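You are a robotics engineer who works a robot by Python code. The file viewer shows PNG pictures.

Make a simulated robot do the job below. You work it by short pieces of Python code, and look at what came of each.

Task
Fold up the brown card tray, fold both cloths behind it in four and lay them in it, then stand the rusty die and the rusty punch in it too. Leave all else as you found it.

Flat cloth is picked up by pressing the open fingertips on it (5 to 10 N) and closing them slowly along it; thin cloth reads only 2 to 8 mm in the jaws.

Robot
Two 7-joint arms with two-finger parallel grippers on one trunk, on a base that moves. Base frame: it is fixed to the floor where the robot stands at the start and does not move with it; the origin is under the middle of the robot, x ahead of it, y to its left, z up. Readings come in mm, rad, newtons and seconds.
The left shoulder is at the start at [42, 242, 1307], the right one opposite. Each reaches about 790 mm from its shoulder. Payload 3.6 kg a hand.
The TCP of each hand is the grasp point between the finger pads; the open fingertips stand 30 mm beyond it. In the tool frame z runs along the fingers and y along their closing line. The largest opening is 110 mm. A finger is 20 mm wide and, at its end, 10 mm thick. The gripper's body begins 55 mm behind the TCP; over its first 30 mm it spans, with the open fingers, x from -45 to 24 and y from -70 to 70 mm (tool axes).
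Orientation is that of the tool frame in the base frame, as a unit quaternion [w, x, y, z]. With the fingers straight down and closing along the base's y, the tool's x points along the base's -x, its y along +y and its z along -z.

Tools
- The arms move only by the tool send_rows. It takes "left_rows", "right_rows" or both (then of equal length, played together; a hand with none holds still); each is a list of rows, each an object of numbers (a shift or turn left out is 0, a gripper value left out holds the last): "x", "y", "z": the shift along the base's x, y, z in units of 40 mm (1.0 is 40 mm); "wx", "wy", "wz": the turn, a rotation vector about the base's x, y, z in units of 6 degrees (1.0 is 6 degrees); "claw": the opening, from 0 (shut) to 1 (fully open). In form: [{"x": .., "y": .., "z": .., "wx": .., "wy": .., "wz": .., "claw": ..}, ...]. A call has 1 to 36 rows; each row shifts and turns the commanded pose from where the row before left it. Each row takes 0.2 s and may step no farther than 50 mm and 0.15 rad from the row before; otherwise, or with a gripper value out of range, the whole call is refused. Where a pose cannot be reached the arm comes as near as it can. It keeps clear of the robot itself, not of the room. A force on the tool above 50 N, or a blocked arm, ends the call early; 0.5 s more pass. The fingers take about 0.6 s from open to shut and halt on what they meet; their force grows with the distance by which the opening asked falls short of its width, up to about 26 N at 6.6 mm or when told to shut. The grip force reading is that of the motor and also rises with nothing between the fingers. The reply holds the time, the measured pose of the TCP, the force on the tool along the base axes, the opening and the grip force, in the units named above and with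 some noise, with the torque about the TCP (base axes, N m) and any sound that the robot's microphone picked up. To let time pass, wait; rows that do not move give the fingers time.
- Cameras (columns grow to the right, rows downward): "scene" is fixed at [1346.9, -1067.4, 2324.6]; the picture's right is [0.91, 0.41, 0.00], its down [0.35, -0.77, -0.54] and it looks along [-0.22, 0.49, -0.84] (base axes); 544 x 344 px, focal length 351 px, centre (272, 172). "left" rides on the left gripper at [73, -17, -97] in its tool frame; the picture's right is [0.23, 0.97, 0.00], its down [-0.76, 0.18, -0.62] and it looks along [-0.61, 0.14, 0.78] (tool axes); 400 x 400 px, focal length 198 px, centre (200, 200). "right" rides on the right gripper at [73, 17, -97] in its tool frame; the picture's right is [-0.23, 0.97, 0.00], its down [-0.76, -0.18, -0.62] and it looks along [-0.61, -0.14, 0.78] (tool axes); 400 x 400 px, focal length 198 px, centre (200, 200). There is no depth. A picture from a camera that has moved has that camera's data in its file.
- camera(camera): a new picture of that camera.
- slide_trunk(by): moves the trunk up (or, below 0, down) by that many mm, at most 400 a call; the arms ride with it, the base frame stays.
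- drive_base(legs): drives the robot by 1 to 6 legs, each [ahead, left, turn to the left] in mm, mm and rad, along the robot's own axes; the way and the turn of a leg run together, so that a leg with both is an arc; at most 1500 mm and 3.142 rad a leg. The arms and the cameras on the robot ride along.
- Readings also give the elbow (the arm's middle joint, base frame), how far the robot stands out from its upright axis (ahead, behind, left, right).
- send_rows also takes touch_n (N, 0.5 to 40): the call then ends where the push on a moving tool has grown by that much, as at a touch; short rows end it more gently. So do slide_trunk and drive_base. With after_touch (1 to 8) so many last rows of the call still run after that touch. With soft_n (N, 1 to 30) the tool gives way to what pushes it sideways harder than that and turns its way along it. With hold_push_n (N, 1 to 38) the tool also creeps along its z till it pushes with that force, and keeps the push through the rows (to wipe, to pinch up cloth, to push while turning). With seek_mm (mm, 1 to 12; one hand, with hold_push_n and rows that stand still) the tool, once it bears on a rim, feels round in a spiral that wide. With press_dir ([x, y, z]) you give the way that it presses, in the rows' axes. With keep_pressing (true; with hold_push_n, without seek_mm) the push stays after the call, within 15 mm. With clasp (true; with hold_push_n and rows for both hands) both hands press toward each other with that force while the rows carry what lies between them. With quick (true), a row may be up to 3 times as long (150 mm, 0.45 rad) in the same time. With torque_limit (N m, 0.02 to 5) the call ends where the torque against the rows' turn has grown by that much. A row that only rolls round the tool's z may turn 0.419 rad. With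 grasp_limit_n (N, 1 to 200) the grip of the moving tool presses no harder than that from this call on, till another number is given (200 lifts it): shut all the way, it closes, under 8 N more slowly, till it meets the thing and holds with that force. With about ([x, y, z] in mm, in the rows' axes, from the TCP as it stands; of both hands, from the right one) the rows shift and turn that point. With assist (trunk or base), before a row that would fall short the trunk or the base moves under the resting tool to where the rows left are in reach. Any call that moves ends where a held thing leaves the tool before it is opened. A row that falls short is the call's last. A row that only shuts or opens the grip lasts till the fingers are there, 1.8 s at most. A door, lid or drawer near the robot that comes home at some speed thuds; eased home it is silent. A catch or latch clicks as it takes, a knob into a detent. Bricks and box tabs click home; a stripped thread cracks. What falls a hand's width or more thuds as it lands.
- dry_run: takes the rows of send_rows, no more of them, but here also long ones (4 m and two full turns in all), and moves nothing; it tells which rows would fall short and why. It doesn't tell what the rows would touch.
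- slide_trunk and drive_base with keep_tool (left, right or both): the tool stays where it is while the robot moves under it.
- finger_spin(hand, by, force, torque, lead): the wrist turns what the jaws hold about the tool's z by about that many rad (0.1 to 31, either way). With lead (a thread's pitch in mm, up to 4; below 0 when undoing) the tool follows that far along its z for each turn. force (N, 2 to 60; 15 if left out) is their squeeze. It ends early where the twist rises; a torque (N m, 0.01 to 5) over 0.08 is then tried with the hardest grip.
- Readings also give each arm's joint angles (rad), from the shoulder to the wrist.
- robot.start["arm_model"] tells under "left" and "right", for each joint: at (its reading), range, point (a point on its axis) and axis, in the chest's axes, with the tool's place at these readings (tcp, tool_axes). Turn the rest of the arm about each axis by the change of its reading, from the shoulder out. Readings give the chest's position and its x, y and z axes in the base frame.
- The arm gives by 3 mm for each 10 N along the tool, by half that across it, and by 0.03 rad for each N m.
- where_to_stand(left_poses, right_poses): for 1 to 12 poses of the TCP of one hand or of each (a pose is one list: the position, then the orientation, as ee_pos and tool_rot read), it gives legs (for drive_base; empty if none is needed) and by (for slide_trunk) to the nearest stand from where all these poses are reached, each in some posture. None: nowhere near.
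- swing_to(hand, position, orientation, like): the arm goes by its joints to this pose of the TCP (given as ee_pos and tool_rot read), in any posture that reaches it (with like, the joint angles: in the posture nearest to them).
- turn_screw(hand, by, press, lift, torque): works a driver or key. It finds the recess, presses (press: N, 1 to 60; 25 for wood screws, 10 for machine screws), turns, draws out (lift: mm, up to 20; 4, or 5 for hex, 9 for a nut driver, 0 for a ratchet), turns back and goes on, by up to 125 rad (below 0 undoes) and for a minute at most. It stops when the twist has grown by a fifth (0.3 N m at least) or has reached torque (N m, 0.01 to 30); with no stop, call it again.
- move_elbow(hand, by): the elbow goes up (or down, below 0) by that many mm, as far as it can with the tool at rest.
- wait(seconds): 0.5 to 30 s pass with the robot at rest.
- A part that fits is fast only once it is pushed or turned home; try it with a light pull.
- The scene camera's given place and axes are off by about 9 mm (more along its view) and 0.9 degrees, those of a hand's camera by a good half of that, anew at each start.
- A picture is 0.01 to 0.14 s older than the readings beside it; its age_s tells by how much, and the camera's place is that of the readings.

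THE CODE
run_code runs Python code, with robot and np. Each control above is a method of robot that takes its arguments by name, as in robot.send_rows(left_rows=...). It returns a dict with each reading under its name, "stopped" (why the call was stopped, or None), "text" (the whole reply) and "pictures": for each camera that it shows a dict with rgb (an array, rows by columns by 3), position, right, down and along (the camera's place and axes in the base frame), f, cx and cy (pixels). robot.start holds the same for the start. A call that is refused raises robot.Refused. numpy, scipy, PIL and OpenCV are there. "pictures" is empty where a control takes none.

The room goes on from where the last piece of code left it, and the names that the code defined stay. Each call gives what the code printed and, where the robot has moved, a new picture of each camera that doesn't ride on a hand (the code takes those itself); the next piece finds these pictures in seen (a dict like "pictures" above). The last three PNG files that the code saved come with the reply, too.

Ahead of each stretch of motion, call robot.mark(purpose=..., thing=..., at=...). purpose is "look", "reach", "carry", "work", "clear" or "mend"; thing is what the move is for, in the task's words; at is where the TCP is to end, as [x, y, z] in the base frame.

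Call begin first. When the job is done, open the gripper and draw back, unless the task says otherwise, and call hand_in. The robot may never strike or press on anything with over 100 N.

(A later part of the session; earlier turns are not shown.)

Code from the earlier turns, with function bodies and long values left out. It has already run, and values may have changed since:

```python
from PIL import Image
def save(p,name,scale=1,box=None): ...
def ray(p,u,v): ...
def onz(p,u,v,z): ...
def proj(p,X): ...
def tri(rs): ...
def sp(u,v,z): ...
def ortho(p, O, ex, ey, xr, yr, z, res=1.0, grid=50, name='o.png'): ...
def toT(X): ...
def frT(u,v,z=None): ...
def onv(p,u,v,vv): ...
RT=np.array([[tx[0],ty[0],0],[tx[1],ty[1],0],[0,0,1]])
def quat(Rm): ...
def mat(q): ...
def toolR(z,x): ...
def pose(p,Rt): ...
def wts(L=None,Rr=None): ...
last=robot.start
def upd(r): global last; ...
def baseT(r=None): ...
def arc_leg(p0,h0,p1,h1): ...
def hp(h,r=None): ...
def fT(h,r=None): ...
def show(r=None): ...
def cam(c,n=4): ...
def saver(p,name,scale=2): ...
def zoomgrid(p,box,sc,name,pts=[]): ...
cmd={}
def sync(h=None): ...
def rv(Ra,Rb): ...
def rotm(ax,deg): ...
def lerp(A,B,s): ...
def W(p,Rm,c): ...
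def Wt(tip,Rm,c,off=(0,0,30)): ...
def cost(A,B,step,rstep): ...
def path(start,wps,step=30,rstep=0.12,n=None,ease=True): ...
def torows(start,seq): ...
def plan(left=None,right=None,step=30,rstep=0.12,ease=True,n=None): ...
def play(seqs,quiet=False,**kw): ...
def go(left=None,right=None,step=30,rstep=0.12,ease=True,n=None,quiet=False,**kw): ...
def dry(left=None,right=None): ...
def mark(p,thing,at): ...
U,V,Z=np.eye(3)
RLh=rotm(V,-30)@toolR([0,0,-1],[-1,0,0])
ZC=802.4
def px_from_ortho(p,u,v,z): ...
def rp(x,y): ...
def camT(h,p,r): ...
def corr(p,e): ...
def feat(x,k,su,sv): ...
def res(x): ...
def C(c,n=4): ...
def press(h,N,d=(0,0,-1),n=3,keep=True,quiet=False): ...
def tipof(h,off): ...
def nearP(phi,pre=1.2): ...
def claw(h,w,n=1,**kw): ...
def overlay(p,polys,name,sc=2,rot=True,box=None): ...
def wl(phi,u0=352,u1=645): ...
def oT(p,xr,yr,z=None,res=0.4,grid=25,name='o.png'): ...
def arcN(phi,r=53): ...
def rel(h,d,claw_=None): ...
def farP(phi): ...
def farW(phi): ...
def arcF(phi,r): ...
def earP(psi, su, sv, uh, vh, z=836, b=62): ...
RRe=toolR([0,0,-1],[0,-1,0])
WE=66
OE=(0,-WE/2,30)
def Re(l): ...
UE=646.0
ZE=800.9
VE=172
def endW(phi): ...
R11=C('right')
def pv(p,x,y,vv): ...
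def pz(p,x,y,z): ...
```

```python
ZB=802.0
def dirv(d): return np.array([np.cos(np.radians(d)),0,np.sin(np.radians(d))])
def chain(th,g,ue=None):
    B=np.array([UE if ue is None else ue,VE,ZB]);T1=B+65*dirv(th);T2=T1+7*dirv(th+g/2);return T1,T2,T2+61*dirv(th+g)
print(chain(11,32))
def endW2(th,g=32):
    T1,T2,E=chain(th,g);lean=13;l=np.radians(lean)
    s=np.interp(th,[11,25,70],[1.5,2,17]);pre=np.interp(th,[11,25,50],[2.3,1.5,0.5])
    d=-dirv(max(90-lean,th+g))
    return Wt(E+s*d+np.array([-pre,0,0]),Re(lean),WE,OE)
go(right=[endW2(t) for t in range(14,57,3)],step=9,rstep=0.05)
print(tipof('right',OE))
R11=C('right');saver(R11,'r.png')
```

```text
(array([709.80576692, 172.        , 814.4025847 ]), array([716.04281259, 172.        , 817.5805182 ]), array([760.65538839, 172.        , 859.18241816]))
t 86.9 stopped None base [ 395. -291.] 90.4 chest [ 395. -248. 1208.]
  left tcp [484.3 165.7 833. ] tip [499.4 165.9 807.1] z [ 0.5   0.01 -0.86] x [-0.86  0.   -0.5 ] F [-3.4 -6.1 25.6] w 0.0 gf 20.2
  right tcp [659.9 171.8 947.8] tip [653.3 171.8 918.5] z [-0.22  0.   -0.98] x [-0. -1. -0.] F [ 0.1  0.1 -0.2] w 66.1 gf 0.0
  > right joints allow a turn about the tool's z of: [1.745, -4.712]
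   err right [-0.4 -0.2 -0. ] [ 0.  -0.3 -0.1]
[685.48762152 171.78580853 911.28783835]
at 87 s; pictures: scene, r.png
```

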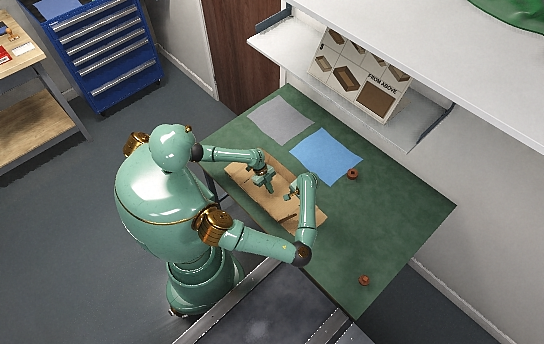

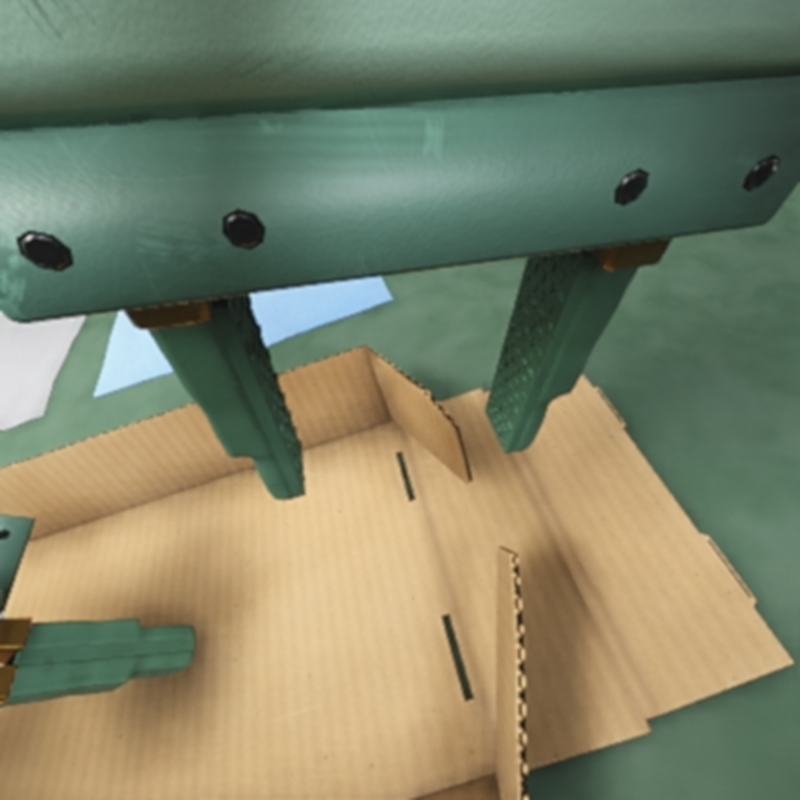

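```python
print(pv(R11,649,731,75),pv(R11,793,662,82),pv(R11,585,377,263),pv(R11,485,390,270))
print(pz(R11,469,699,803),pz(R11,446,616,803),pz(R11,412,499,803),pz(R11,400,453,803))
```

```text
[709.5  75.  816.3] [776.1  82.  813.4] [789.1 263.  783.2] [714.2 270.  797.8]
[642.4 101.2 803. ] [642.4 137.  803. ] [641.5 204.7 803. ] [641.9 238.9 803. ]
at 87 s; pictures: none, as the robot has not moved
```

```python
def pcyl(p,x,y,u0,z0,rad):
    q=rp(x,y);o,d=ray(p,*q);o=toT(o);d=RT.T@d
    o2=np.array([o[0]-u0,o[2]-z0]);d2=np.array([d[0],d[2]])
    A=d2@d2;B=2*o2@d2;Cc=o2@o2-rad**2;disc=B*B-4*A*Cc
    if disc<0: return None
    return [(o+t*d).round(1) for t in sorted([(-B-np.sqrt(disc))/2/A,(-B+np.sqrt(disc))/2/A])]
for q,rad in [((649,731),65),((485,390),65),((793,662),132),((585,377),132)]:
    print(q,pcyl(R11,*q,647.5,803,rad))
for z in [803,813,823,833]:
    print(z,pz(R11,793,662,z),pz(R11,585,377,z),pz(R11,649,731,z),pz(R11,485,390,z))
```

```text
(649, 731) [array([706.5,  76.8, 830.3]), array([712.5,  73.2, 802.7])]
(485, 390) [array([707.5, 249.2, 827.9]), array([712.4, 264.6, 805.6])]
(793, 662) [array([728. ,  91.1, 907.6]), array([779.4,  81.4, 806.9])]
(585, 377) [array([725.9, 184.4, 909.2]), array([779.5, 251. , 802.3])]
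803 [781.4  81.  803. ] [779.2 250.6 803. ] [712.4  73.3 803. ] [713.  266.4 803. ]
813 [776.3  82.  813. ] [774.1 244.4 813. ] [710.3  74.6 813. ] [710.8 259.5 813. ]
823 [771.2  82.9 823. ] [769.1 238.2 823. ] [708.1  75.9 823. ] [708.6 252.6 823. ]
833 [766.1  83.9 833. ] [764.1 231.9 833. ] [705.9  77.2 833. ] [706.4 245.7 833. ]
at 87 s; pictures: none, as the robot has not moved
```

```python
mark('mend','brown card tray right end wall',Wt((778,172,803),Re(6),WE,OE)[0])
go(right=[Wt((770,172,905),Re(9),WE,OE),Wt((790,172,870),Re(6),WE,OE),Wt((788,172,812),Re(6),WE,OE),Wt((786,172,802.3),Re(6),WE,OE)],step=25)
R11=C('right');saver(R11,'r.png');oT(R11,(660,840),(90,280),z=804.5,res=0.25,name='r3.png')
go(right=[Wt((775.5,172,802),Re(6),WE,OE)],step=3,ease=False)
print(tipof('right',OE))
R12=C('right');saver(R12,'r2.png')
```

```text
t 89.2 stopped None base [ 395. -291.] 90.4 chest [ 395. -248. 1208.]
  left tcp [484.3 165.7 833. ] tip [499.4 165.9 807.1] z [ 0.5   0.01 -0.86] x [-0.86  0.   -0.5 ] F [-2.9 -5.9 25.4] w 0.0 gf 20.0
  right tcp [756.4 171.6 835.2] tip [753.1 171.6 805.4] z [-0.11  0.   -0.99] x [-0. -1. -0.] F [0.3 0.3 0.2] w 66.1 gf 0.1
  > right joints allow a turn about the tool's z of: [1.92, -4.014]
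   err right [ 0.  -0.4 -0.4] [ 0.1  0.1 -0. ]
t 90.4 stopped None base [ 395. -291.] 90.3 chest [ 396. -248. 1209.]
  left tcp [484.4 165.8 833. ] tip [499.5 165.9 807.1] z [ 0.5   0.01 -0.86] x [-0.86  0.   -0.5 ] F [-4.1 -6.3 25.9] w 0.0 gf 20.7
  right tcp [748.9 171.4 834.5] tip [746.  171.5 804.6] z [-0.09  0.   -1.  ] x [-0. -1. -0.] F [ 5.6 -0.   0. ] w 67.3 gf 3.1
  > right joints allow a turn about the tool's z of: [1.92, -4.014]
   err right [ 3.  -0.6 -0.8] [ 0.2 -0.6 -0. ]
[778.88028296 171.48417527 801.52402042]
at 90 s; pictures: scene, r.png, r3.png, r2.png
```

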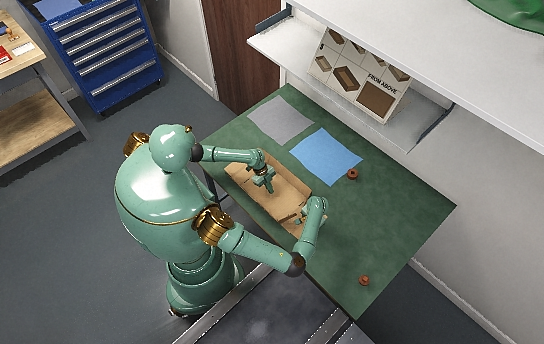

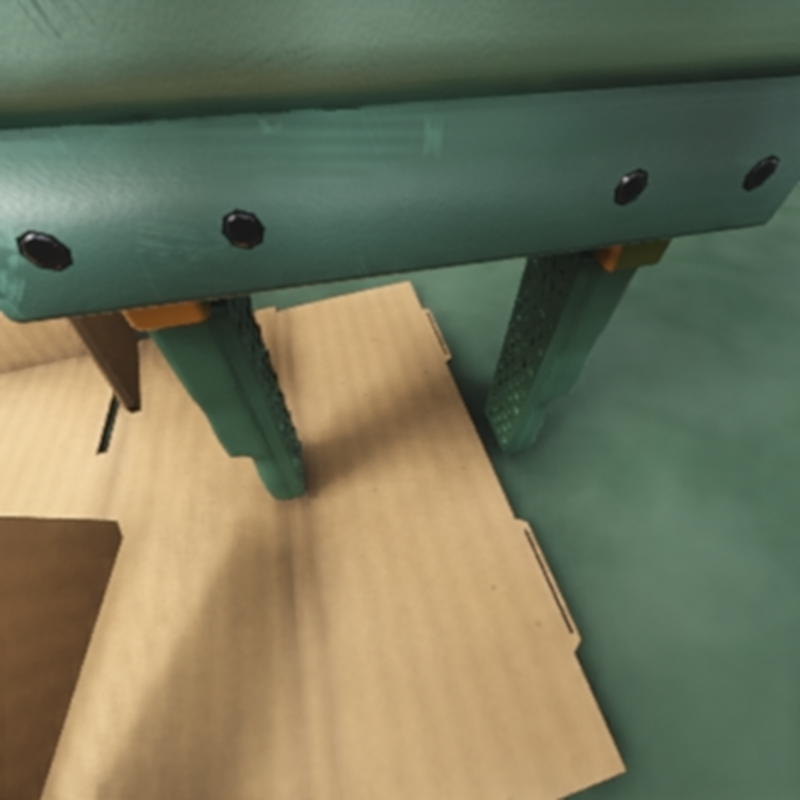

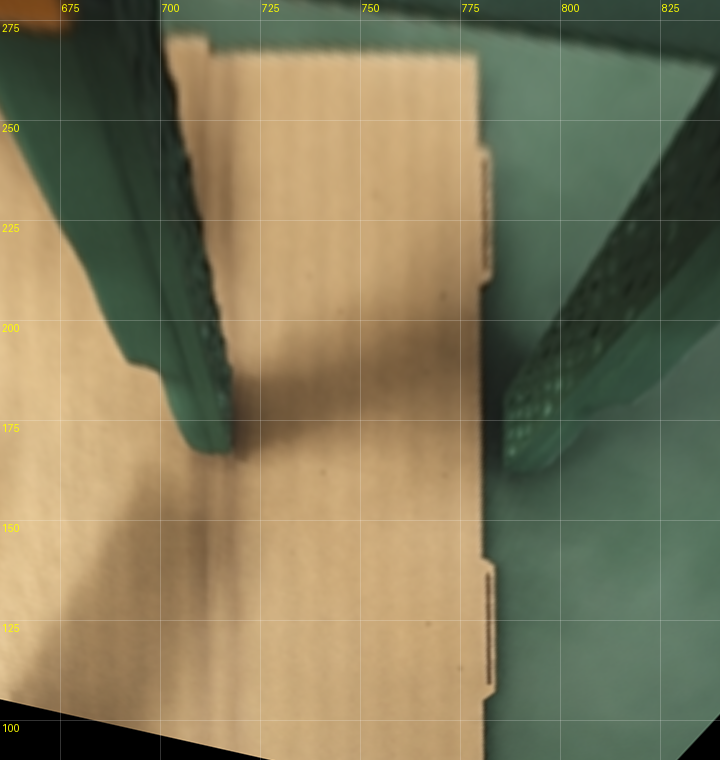

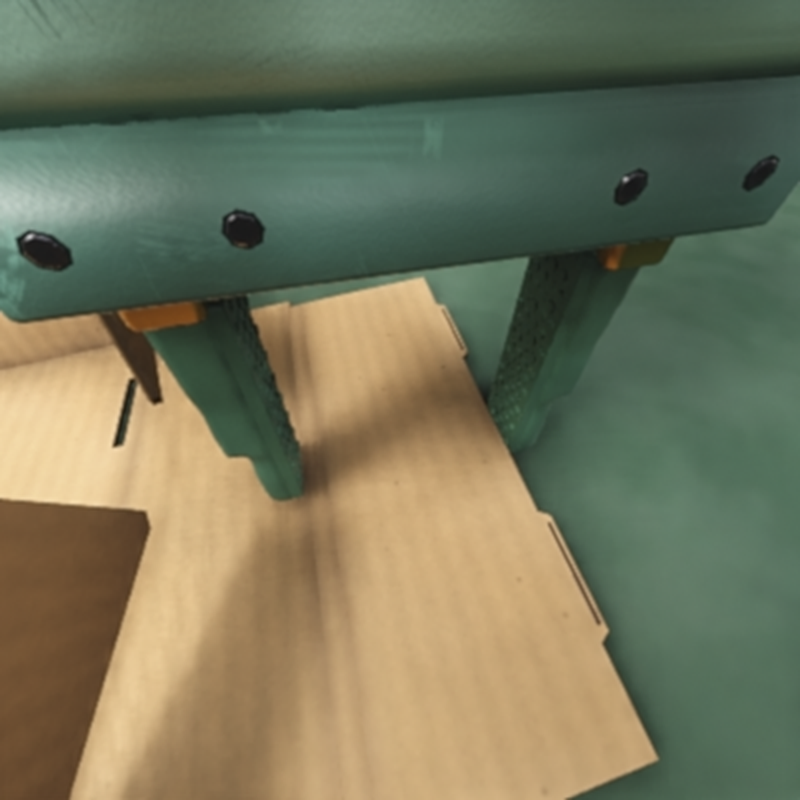

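```python
def endW3(phi):
    f=np.radians(phi)
    lean=np.interp(phi,[1,2.5,12,30],[6,7,46,46]);l=np.radians(lean)
    pre=np.interp(phi,[1,3,8,14,25],[5,5.5,5,3.5,3]);s=np.interp(phi,[1,9,22],[2.3,2.5,20])
    p=np.array([UE+133.8*np.cos(f)-pre-s*np.sin(l),VE,802+133.3*np.sin(f)-s*np.cos(l)])
    return Wt(p,Re(lean),WE,OE)
wp=[endW3(f) for f in np.arange(1.5,22.1,0.5)]
d=dry(right=wp[::4])
if 'every row' in d['text']:
    mark('work','brown card tray right end wall',Wt((646,172,915),Re(10),WE,OE)[0])
    go(right=wp,step=9,rstep=0.08)
    print(tipof('right',OE))
    R11=C('right');saver(R11,'r.png')
```

```text
every row is in reach
t 93.2 stopped None base [ 395. -291.] 90.4 chest [ 396. -248. 1209.]
  left tcp [484.3 165.8 833. ] tip [499.4 166.  807.1] z [ 0.5   0.01 -0.86] x [-0.86  0.   -0.5 ] F [-3.6 -6.1 25.8] w 0.0 gf 20.6
  right tcp [751.4 171.2 882.1] tip [730.  171.3 861.1] z [-0.72  0.   -0.7 ] x [-0. -1. -0.] F [ 2.   0.7 -0.7] w 66.7 gf 1.2
  > right joints allow a turn about the tool's z of: [2.793, -4.189]
   err right [ 0.2 -0.8 -0.5] [ 0.2 -0.3 -0.1]
[753.01191652 171.34772058 837.52990901]
at 93 s; pictures: scene, r.png
```

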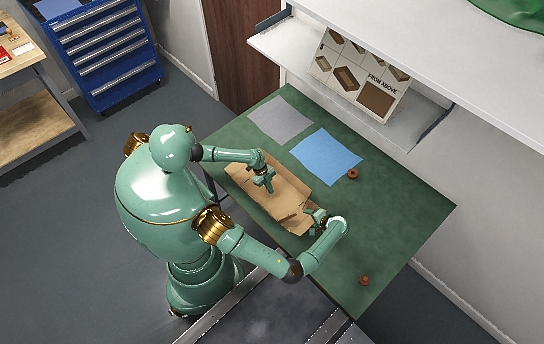

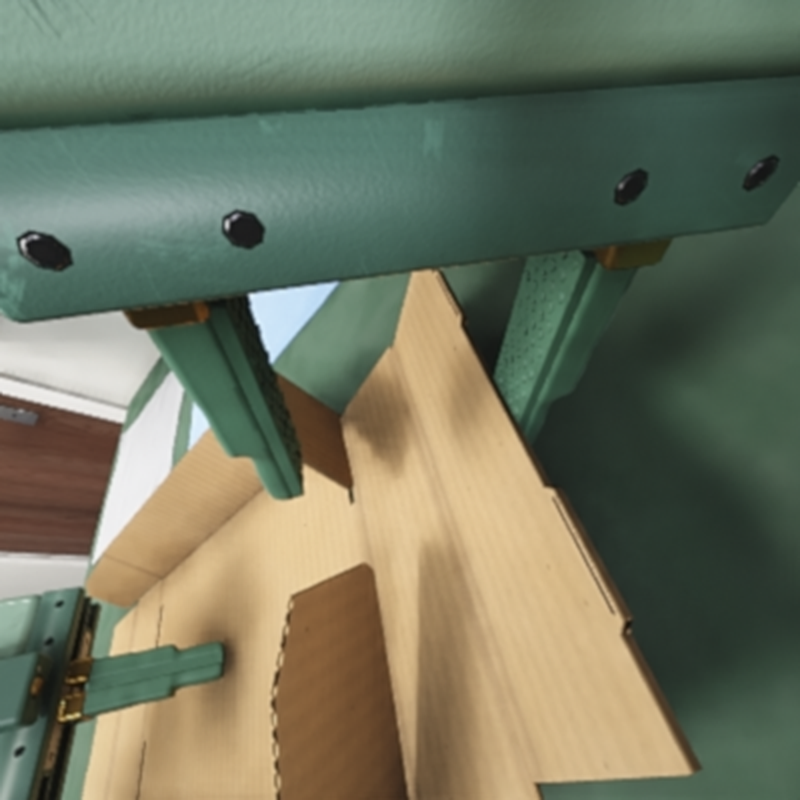

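```python
def endW4(al):
    r=np.interp(al,[18,45,100],[112.8,110,107]);lean=np.interp(al,[38,95],[46,14])
    return Wt(np.array([UE,VE,ZB])+r*dirv(al),Re(lean),WE,OE)
go(right=[endW4(f) for f in range(21,76,3)],step=12,rstep=0.08)
R11=C('right');saver(R11,'r.png')
```

```text
t 96.1 stopped None base [ 395. -291.] 90.4 chest [ 396. -248. 1209.]
  left tcp [484.3 165.8 833. ] tip [499.4 166.  807.1] z [ 0.5   0.01 -0.86] x [-0.86  0.   -0.5 ] F [-3.7 -5.7 25.1] w 0.0 gf 20.3
  right tcp [657.9 171.5 947.6] tip [645.2 171.4 920.4] z [-0.42 -0.   -0.91] x [-0. -1.  0.] F [ 1.5 -0.2  0.4] w 66.5 gf 0.6
  > right joints allow a turn about the tool's z of: [1.92, -4.712]
   err right [ 0.9 -0.5 -0.3] [-0.2 -0.2 -0.1]
at 96 s; pictures: scene, r.png
```

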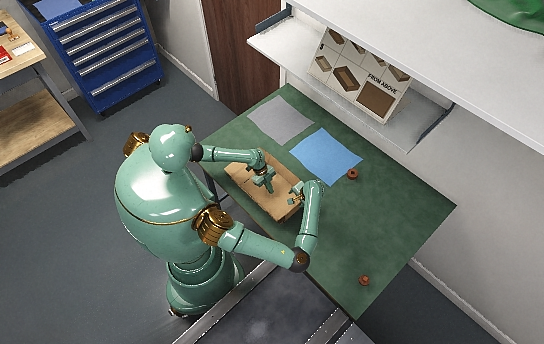

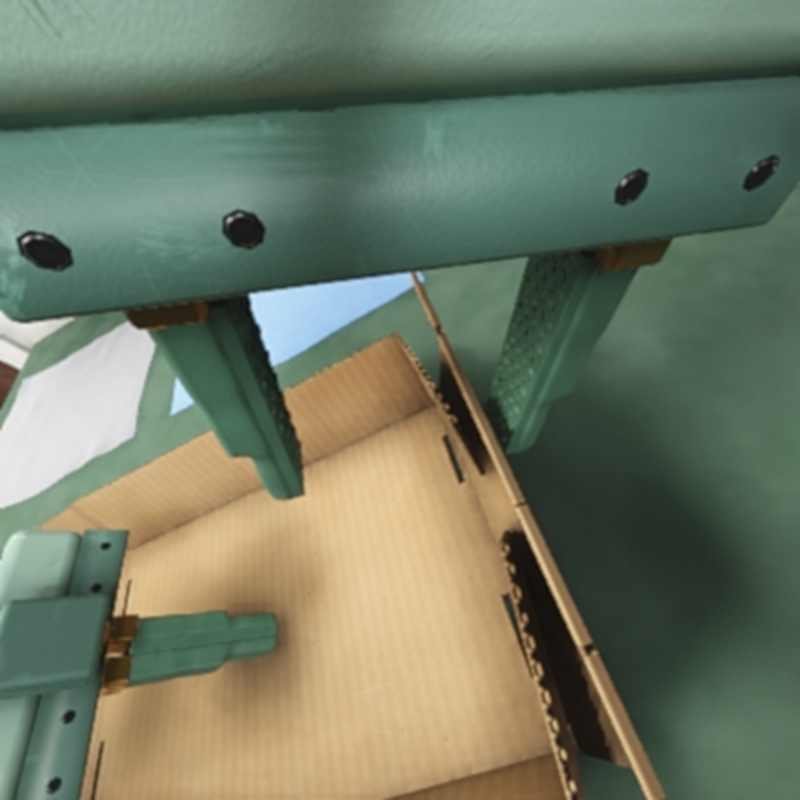

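```python
def rollP(g,r=41,th=90):
    T1,T2,E=chain(th,g);return T2+r*dirv(th+g)+1.0*dirv(th+g-90)
wp=[endW4(f) for f in range(78,100,3)]+[Wt(rollP(g),Re(np.interp(g,[35,90],[12,2])),WE,OE) for g in range(35,71,5)]
go(right=wp,step=9,rstep=0.08)
R11=C('right');saver(R11,'r.png');S3=C('scene');save(S3,'s.png',8,(225,140,335,245))
```

```text
t 98.9 stopped None base [ 395. -291.] 90.4 chest [ 395. -248. 1209.]
  left tcp [484.3 165.8 833. ] tip [499.4 166.1 807.1] z [ 0.51  0.01 -0.86] x [-0.86  0.   -0.51] F [-2.1 -5.2 24.7] w 0.0 gf 20.2
  right tcp [572.9 171.7 922.9] tip [570.3 171.7 893. ] z [-0.09 -0.   -1.  ] x [-0. -1.  0.] F [-0.2  0.1  6. ] w 66.1 gf 0.0
  > right joints allow a turn about the tool's z of: [1.396, -4.887]
   err right [-1.  -0.3  2.1] [-0.  -0.5 -0.1]
at 99 s; pictures: scene, r.png, s.png
```

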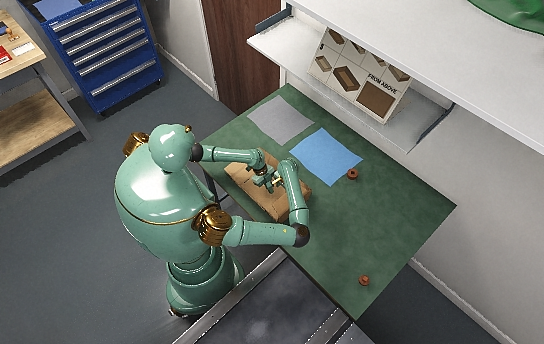

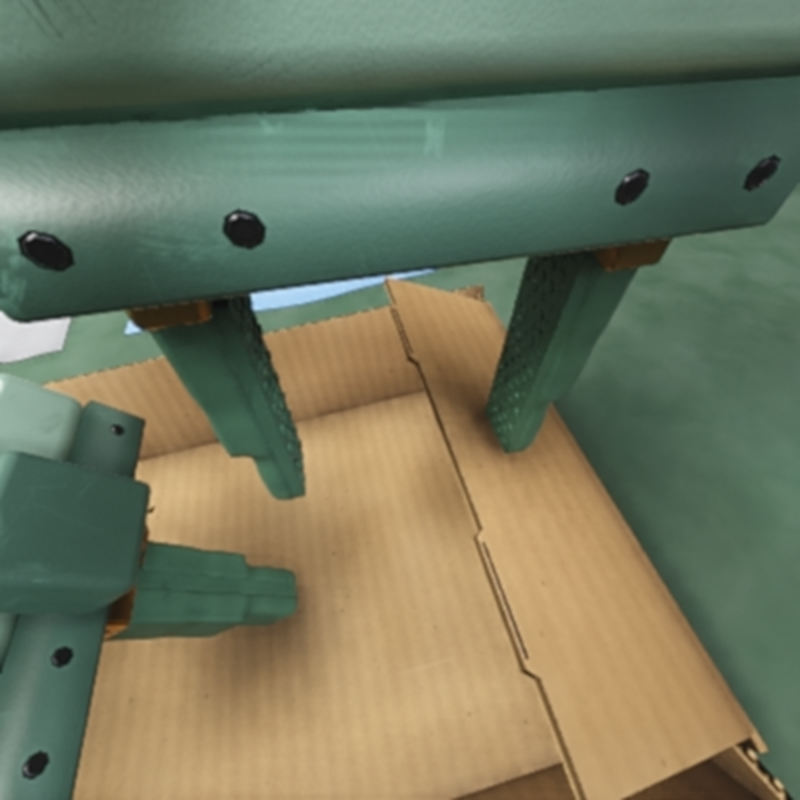

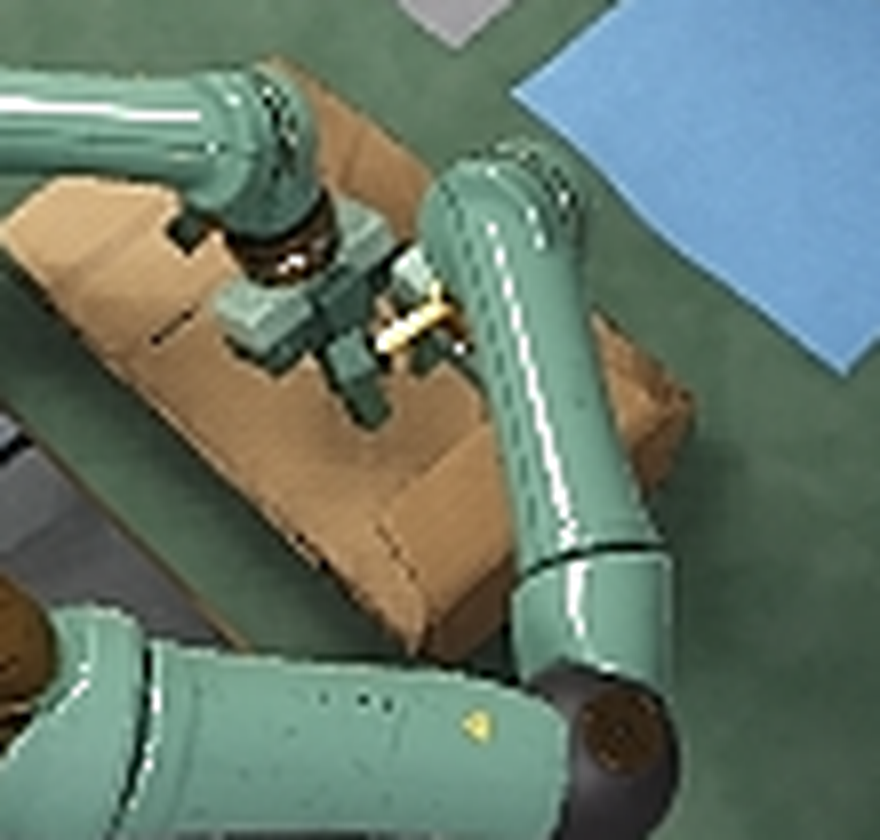

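```python
wp=[Wt(rollP(g,40)-np.array([0,0,1.5]),Re(np.interp(g,[35,90],[12,0])),WE,OE) for g in range(75,101,5)]
go(right=wp,step=7,rstep=0.08)
print(tipof('right',OE))
R11=C('right');saver(R11,'r.png');S3=C('scene');save(S3,'s.png',8,(225,140,335,245));saver(C('left'),'l.png')
```

```text
t 100.6 stopped None base [ 395. -291.] 90.4 chest [ 395. -249. 1209.]
  left tcp [484.2 165.7 832.9] tip [499.4 166.  807.1] z [ 0.51  0.01 -0.86] x [-0.86  0.   -0.51] F [-1.7 -4.  26.1] w 0.0 gf 20.3
  right tcp [565.9 171.8 902.9] tip [566.6 172.  872.9] z [ 0.02  0.01 -1.  ] x [ 0.   -1.   -0.01] F [-1.8 -1.4 19.9] w 65.9 gf 0.0
  > right joints allow a turn about the tool's z of: [1.222, -4.887]
   err right [-2.1 -0.2  8.9] [ 0.3 -1.2  0. ]
[599.55580162 172.01443139 873.58440004]
at 101 s; pictures: scene, r.png, s.png, l.png
```

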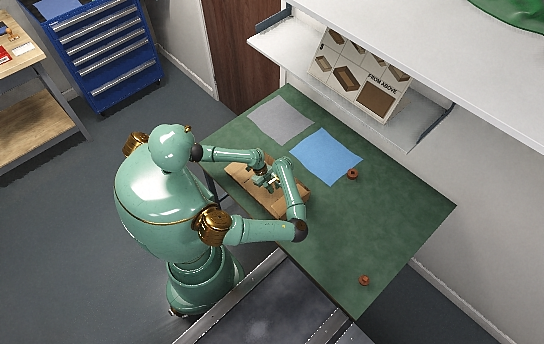

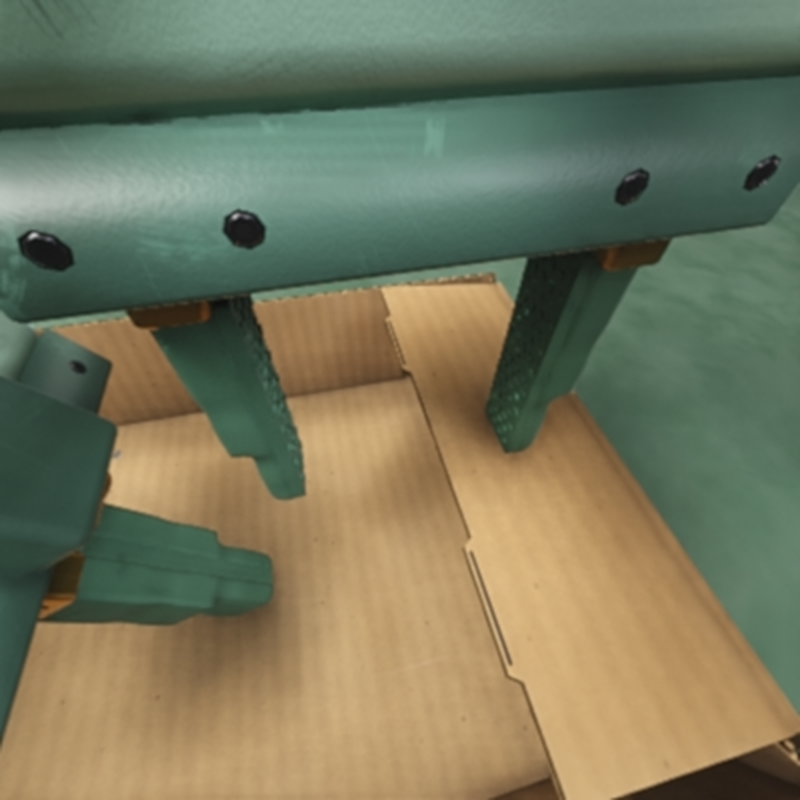

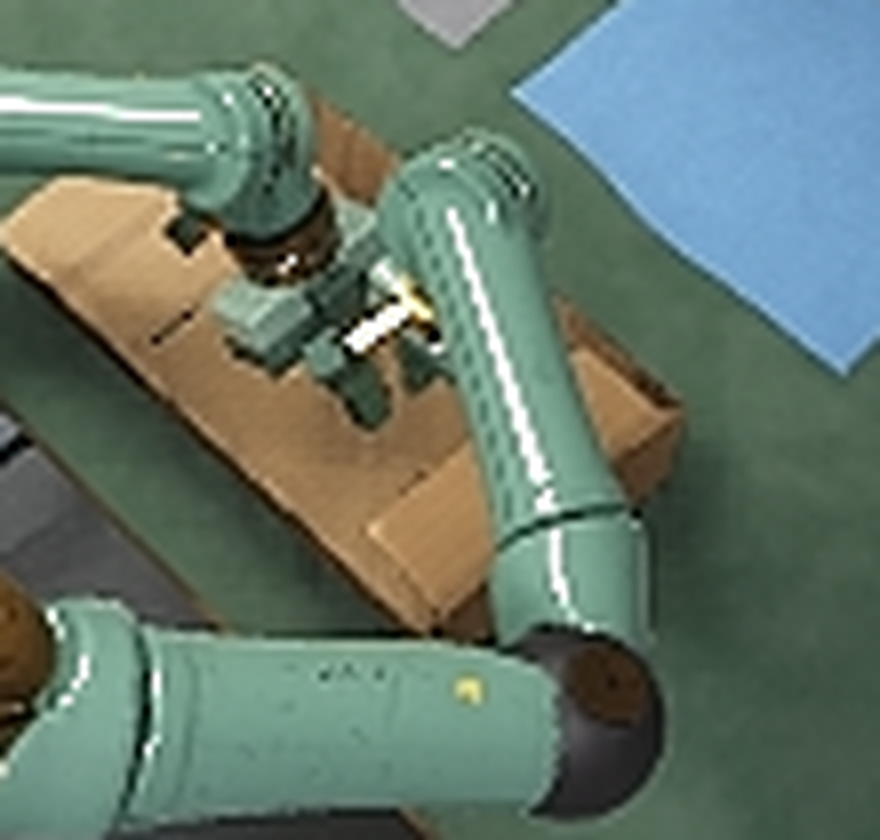

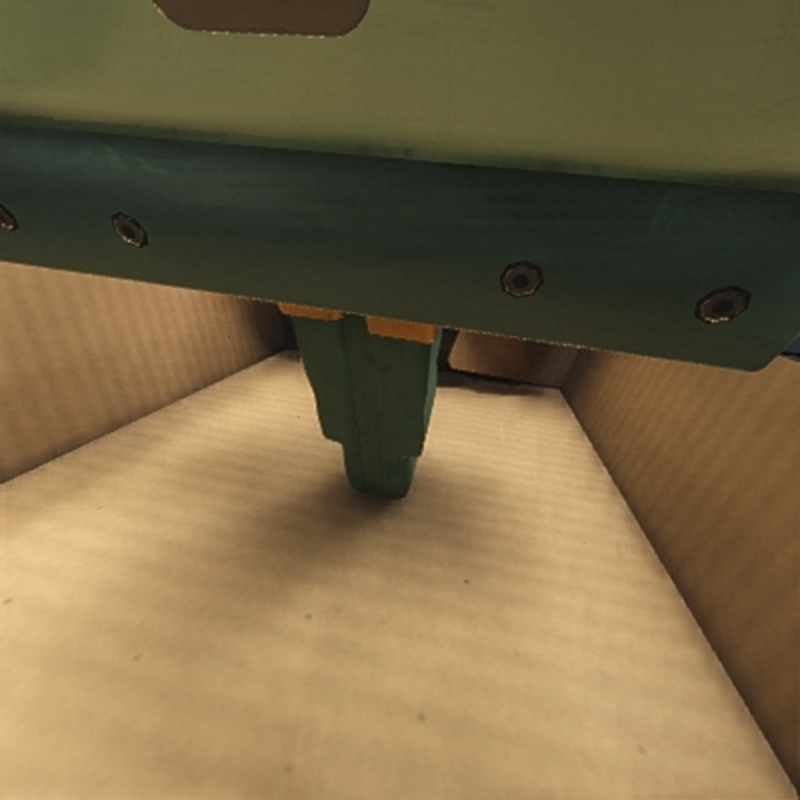

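```python
oT(R11,(540,700),(60,320),z=870,res=0.25,name='r3.png')
L11=C('left',8);im=Image.fromarray(np.clip(L11['rgb']*2.0,0,255).astype(np.uint8)).rotate(180).crop((120,145,320,215)).resize((1200,420),Image.BICUBIC);im.save('l.png')
im=Image.fromarray(np.clip(R11['rgb'],0,255).astype(np.uint8)).rotate(180).crop((170,120,290,220)).resize((960,800),Image.BICUBIC);im.save('r.png')
print(toT(R11['position']),last['right_moment'],RT.T@np.array(last['right_moment']))
```

```text
[546.16490505 103.59107555 990.64166337] [-0.34, -0.5, -0.04] [-0.12349118 -0.59190365 -0.04      ]
at 101 s; pictures: r3.png, l.png, r.png
```

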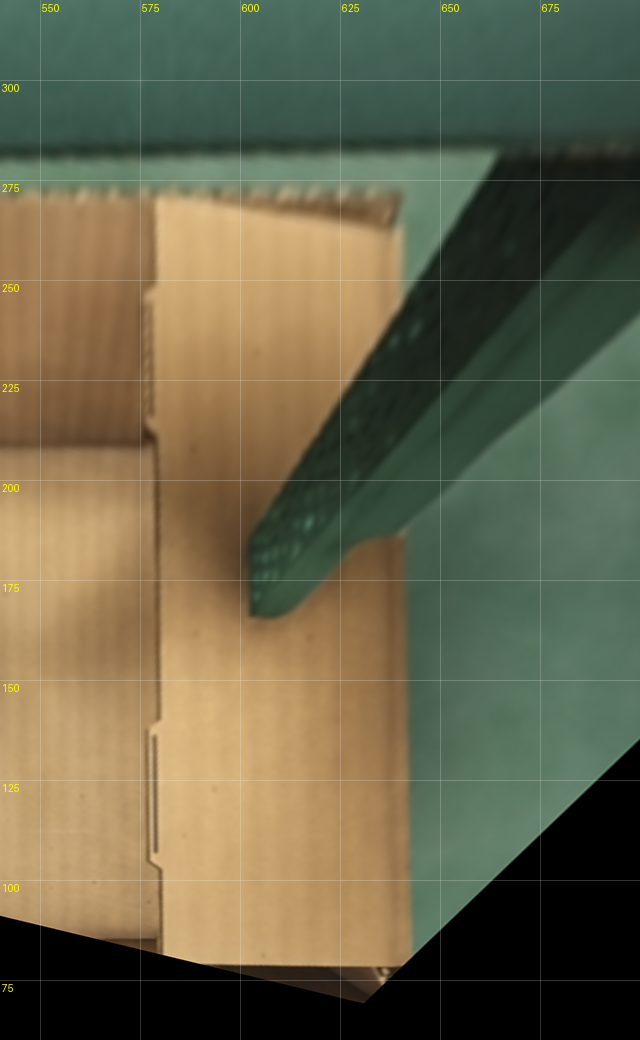

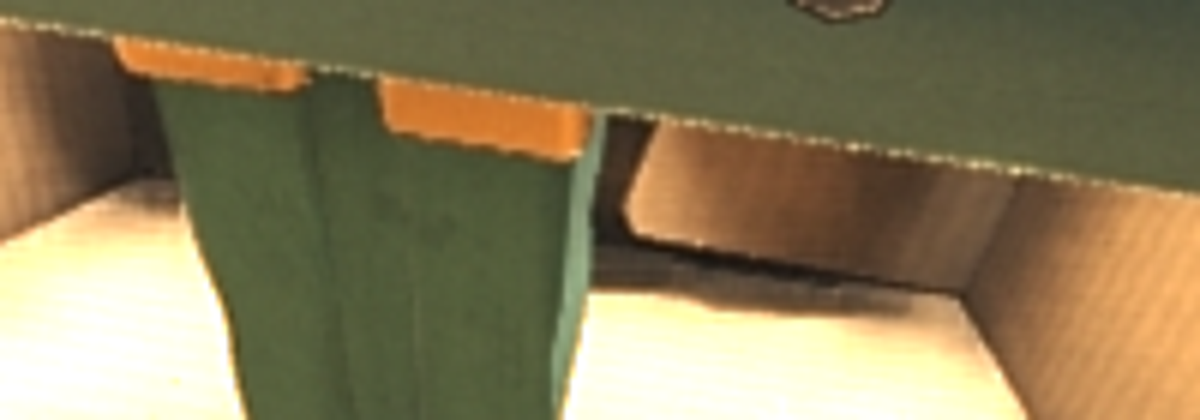

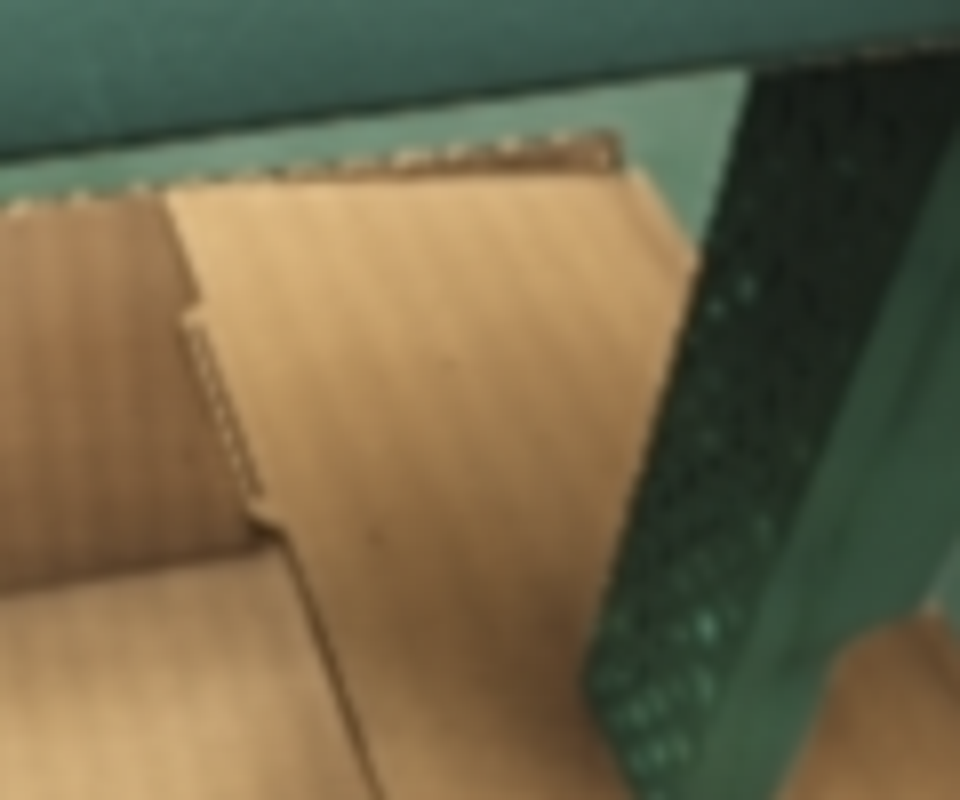

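```python
def rayT(p,x,y):
    o,d=ray(p,*rp(x,y));return toT(o),RT.T@d
def psph(p,x,y,c,rad):
    o,d=rayT(p,x,y);b=d@(o-c);disc=b*b-((o-c)@(o-c)-rad**2)
    return None if disc<0 else [(o+t*d).round(1) for t in (-b-np.sqrt(disc),-b+np.sqrt(disc))]
c1=pz(L11,280.3*2,193.8*2,ZC);print('corner',c1,'far corner',pz(L11,(120+135/6)*2,(145+180/6)*2,ZC))
o,d=rayT(L11,224.7*2,183.7*2)
for u in [600,610,620,630,640]: print((o+d*(u-o[0])/d[0]).round(1))
o,d=rayT(L11,280.3*2,193.8*2)
for u in [640,645,650]: print((o+d*(u-o[0])/d[0]).round(1))
o,d=rayT(L11,(120+1020/6)*2,(145+180/6)*2)
for u in [645]: print('hinge',(o+d*(u-o[0])/d[0]).round(1))
o,d=rayT(L11,(120+660/6)*2,(145+120/6)*2)
for u in [620,640]: print('tip up',(o+d*(u-o[0])/d[0]).round(1))
```

```text
corner [652.3  80.5 802.4] far corner [641.7 272.5 802.4]
[600.  153.4 819.5]
[610.  153.8 816.7]
[620.  154.2 813.9]
[630.  154.6 811.1]
[640.  155.  808.2]
[640.   83.5 806. ]
[645.   82.3 804.5]
[650.   81.1 803.1]
hinge [645.   76.7 830.5]
tip up [620.  151.4 837.3]
tip up [640.  151.9 833.6]
at 101 s; pictures: none, as the robot has not moved
```

```python
def syncF(h,k=0.42):
    p,Rm=hp(h);cmd[h]=(p-k*fT(h),Rm,cmd[h][2])
syncF('left')
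mark('mend','brown card tray near wall',Wt((505,64,845),RLh,0)[0])
go(left=[Wt((499,166,822),RLh,0),Wt((490,150,875),RLh,0),Wt((490,100,890),RLh,0),Wt((495,42,880),RLh,0),Wt((502,40,846),RLh,0)],step=22)
sync('left')
L12=C('left');saver(L12,'l.png')
```

```text
t 103.7 stopped None base [ 395. -291.] 90.4 chest [ 395. -247. 1209.]
  left tcp [485.6  38.1 870.7] tip [500.2  37.9 844.5] z [ 0.49 -0.   -0.87] x [-0.87 -0.01 -0.49] F [-0.  -1.   0.1] w 0.0 gf 20.1
  right tcp [567.3 172.1 898.6] tip [567.7 172.  868.6] z [ 0.02 -0.   -1.  ] x [ 0. -1.  0.] F [ 0.1 -4.6 12.6] w 66.3 gf 0.7
  > left joints allow a turn about the tool's z of: [3.491, -2.793]
   err left [-1.4 -1.9 -1.3] [-0.5  1.   0.3]
at 104 s; pictures: scene, l.png
```

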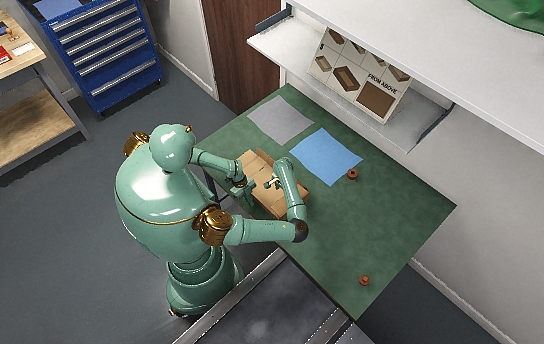

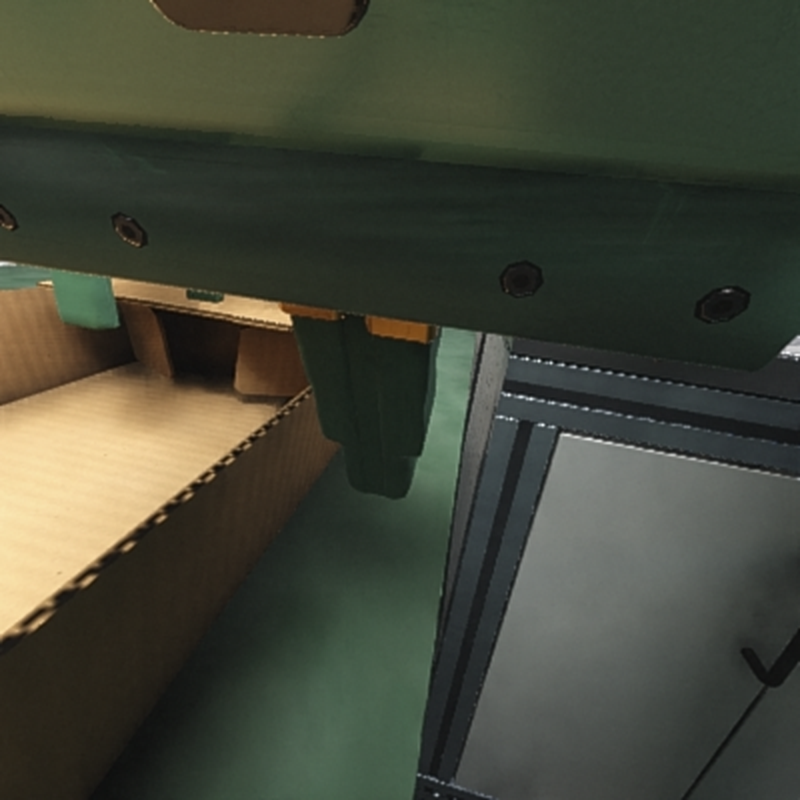

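```python
def rcrop(p,box,sc,name,gain=1.0):
    im=Image.fromarray(np.clip(p['rgb']*gain,0,255).astype(np.uint8)).rotate(180).crop(box);im.resize((im.width*sc,im.height*sc),Image.BICUBIC).save(name)
L12=C('left',10);rcrop(L12,(0,120,200,240),6,'l.png',1.8)
R12=C('right');saver(R12,'r.png');oT(R12,(480,700),(60,320),z=866,res=0.25,name='r3.png')
```

```text
at 104 s; pictures: l.png, r.png, r3.png
```

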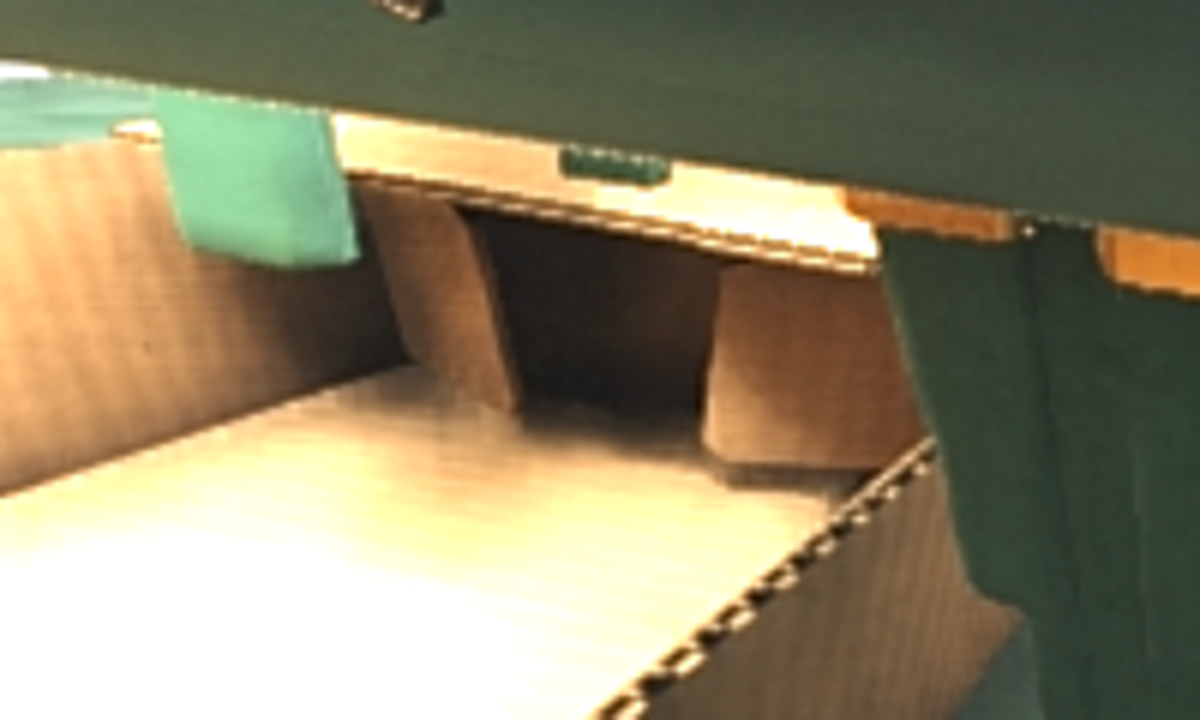

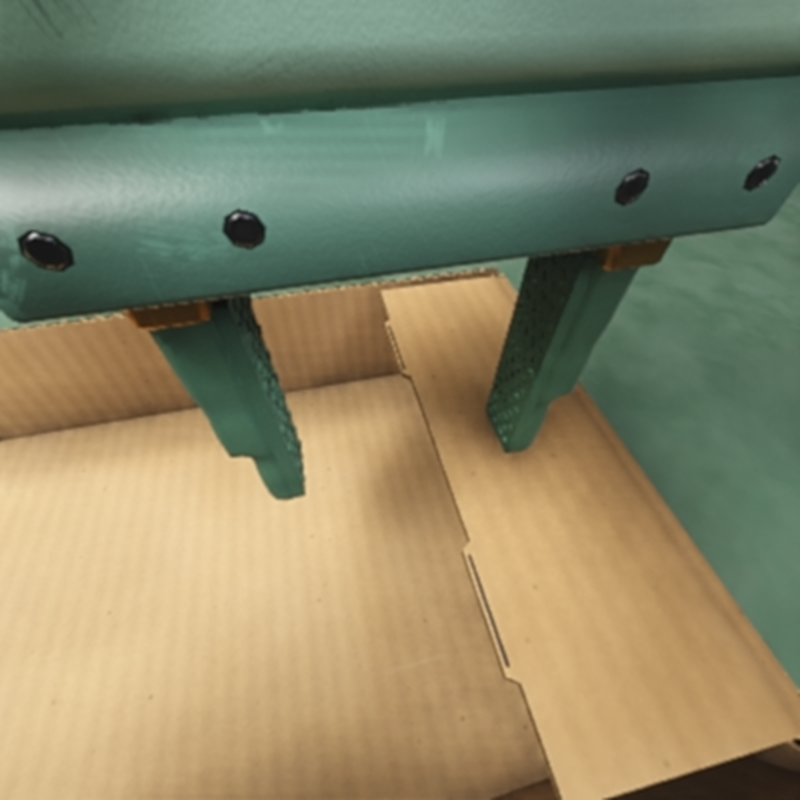

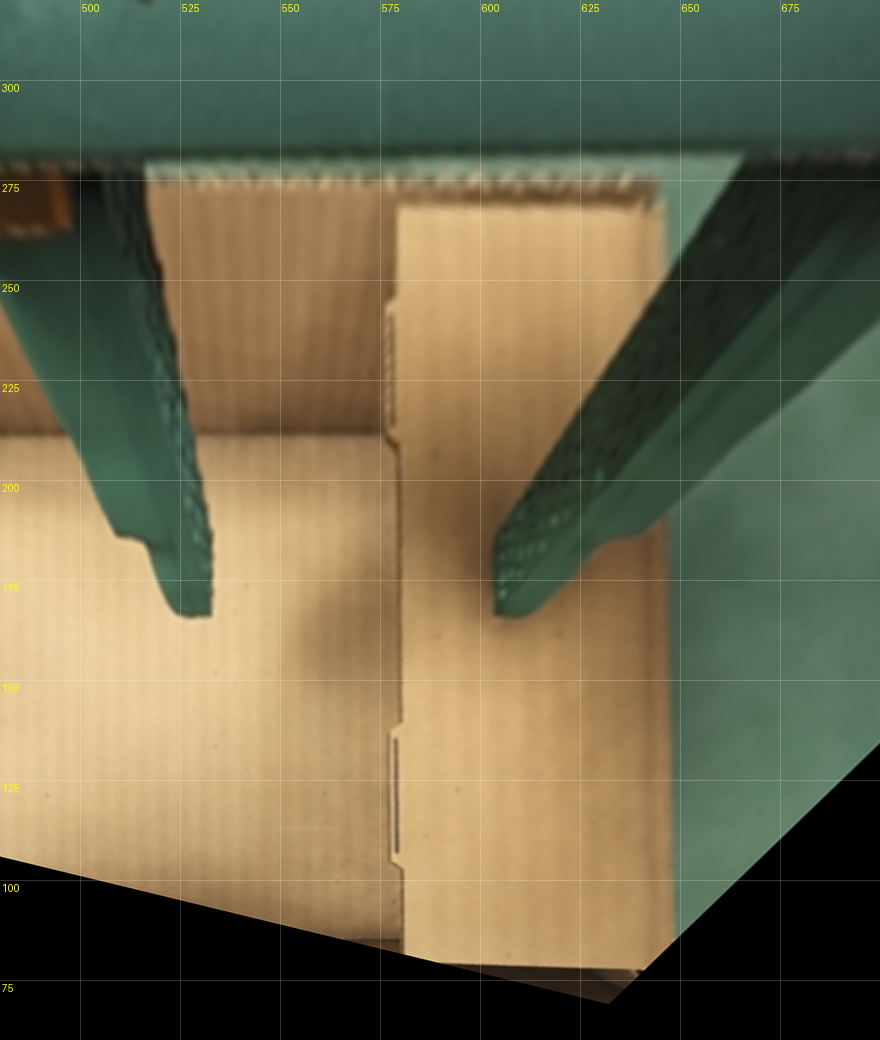

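```python
print('near top',pz(L12,5,645,864),pz(L12,200,484,864),pz(L12,310,388,864))
print('near bottom outer',pz(L12,100,785,801),pz(L12,335,455,801))
print('far corner',pz(L12,410/3,240+365/3,ZC),'far crease',pz(L12,0,240+495/3,ZC))
for nm,x,y in [('far ear tip',520/3,240+412/3),('near ear tip',705/3,240+450/3)]:
    print(nm,[pz(L12,x,y,z) for z in (806,812,818)])
oT(L12,(380,700),(0,320),name='l.png')
```

```text
near top [413.7  71.  864. ] [452.6  70.5 864. ] [515.9  71.9 864. ]
near bottom outer [423.5  79.7 801. ] [572.8  80.  801. ]
far corner [643.8 272.7 802.4] far crease [549.6 276.8 802.4]
far ear tip [array([621.2, 221.2, 806. ]), array([608.9, 210.5, 812. ]), array([596.7, 199.8, 818. ])]
near ear tip [array([619.9, 171.6, 806. ]), array([607.7, 163.5, 812. ]), array([595.6, 155.4, 818. ])]
at 104 s; pictures: l.png
```

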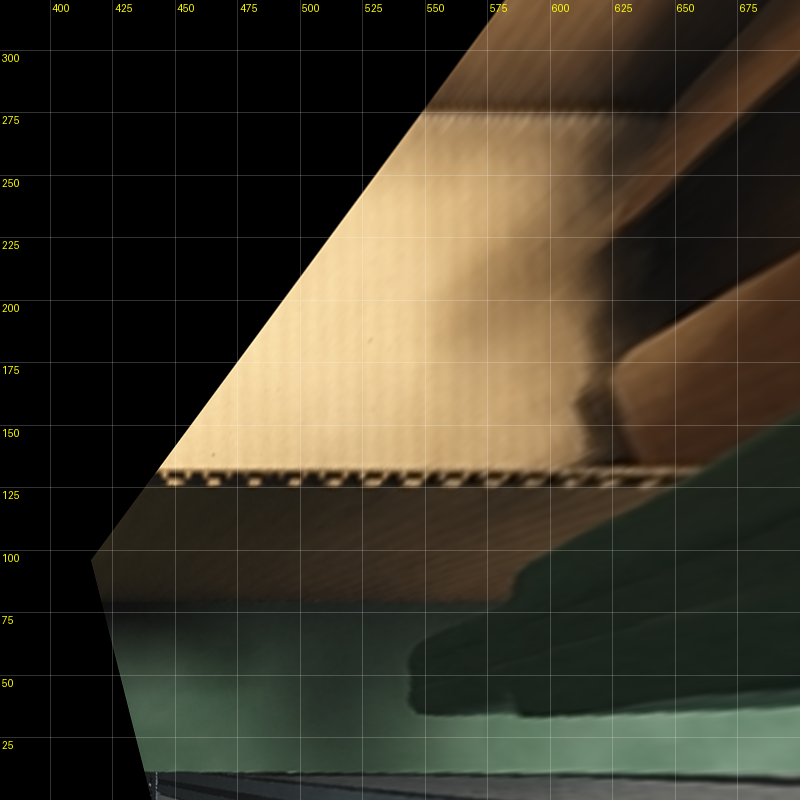

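```python
go(left=[Wt((502,56,846),RLh,0),Wt((502,67.5,846),RLh,0)],right=[rel('right',(0,0.5,4)),rel('right',(0.5,0.5,9))],step=5)
print(tipof('right',OE))
L12=C('left',10);rcrop(L12,(0,120,200,240),6,'l.png',1.8);saver(L12,'l2.png')
R12=C('right');saver(R12,'r.png')
```

```text
t 105.6 stopped None base [ 395. -291.] 90.4 chest [ 396. -246. 1208.]
  left tcp [487.3  67.9 872.2] tip [502.3  67.7 846.2] z [ 0.5  -0.01 -0.87] x [-0.87  0.   -0.5 ] F [-2.  -3.6  0.3] w 0.0 gf 20.6
  right tcp [569.1 174.4 903.2] tip [569.4 174.5 873.2] z [ 0.01  0.   -1.  ] x [ 0. -1. -0.] F [2.3 0.6 2.9] w 66.7 gf 1.1
  > left joints allow a turn about the tool's z of: [3.316, -2.967]
  > right joints allow a turn about the tool's z of: [1.222, -5.061]
   err left [0.3 0.4 0.2] [-0.3 -0.1 -0.2]
   err right [0.5 1.9 0.2] [ 0.1 -0.6  0. ]
[602.42472745 174.5138421  873.56818778]
at 106 s; pictures: scene, l.png, l2.png, r.png
```

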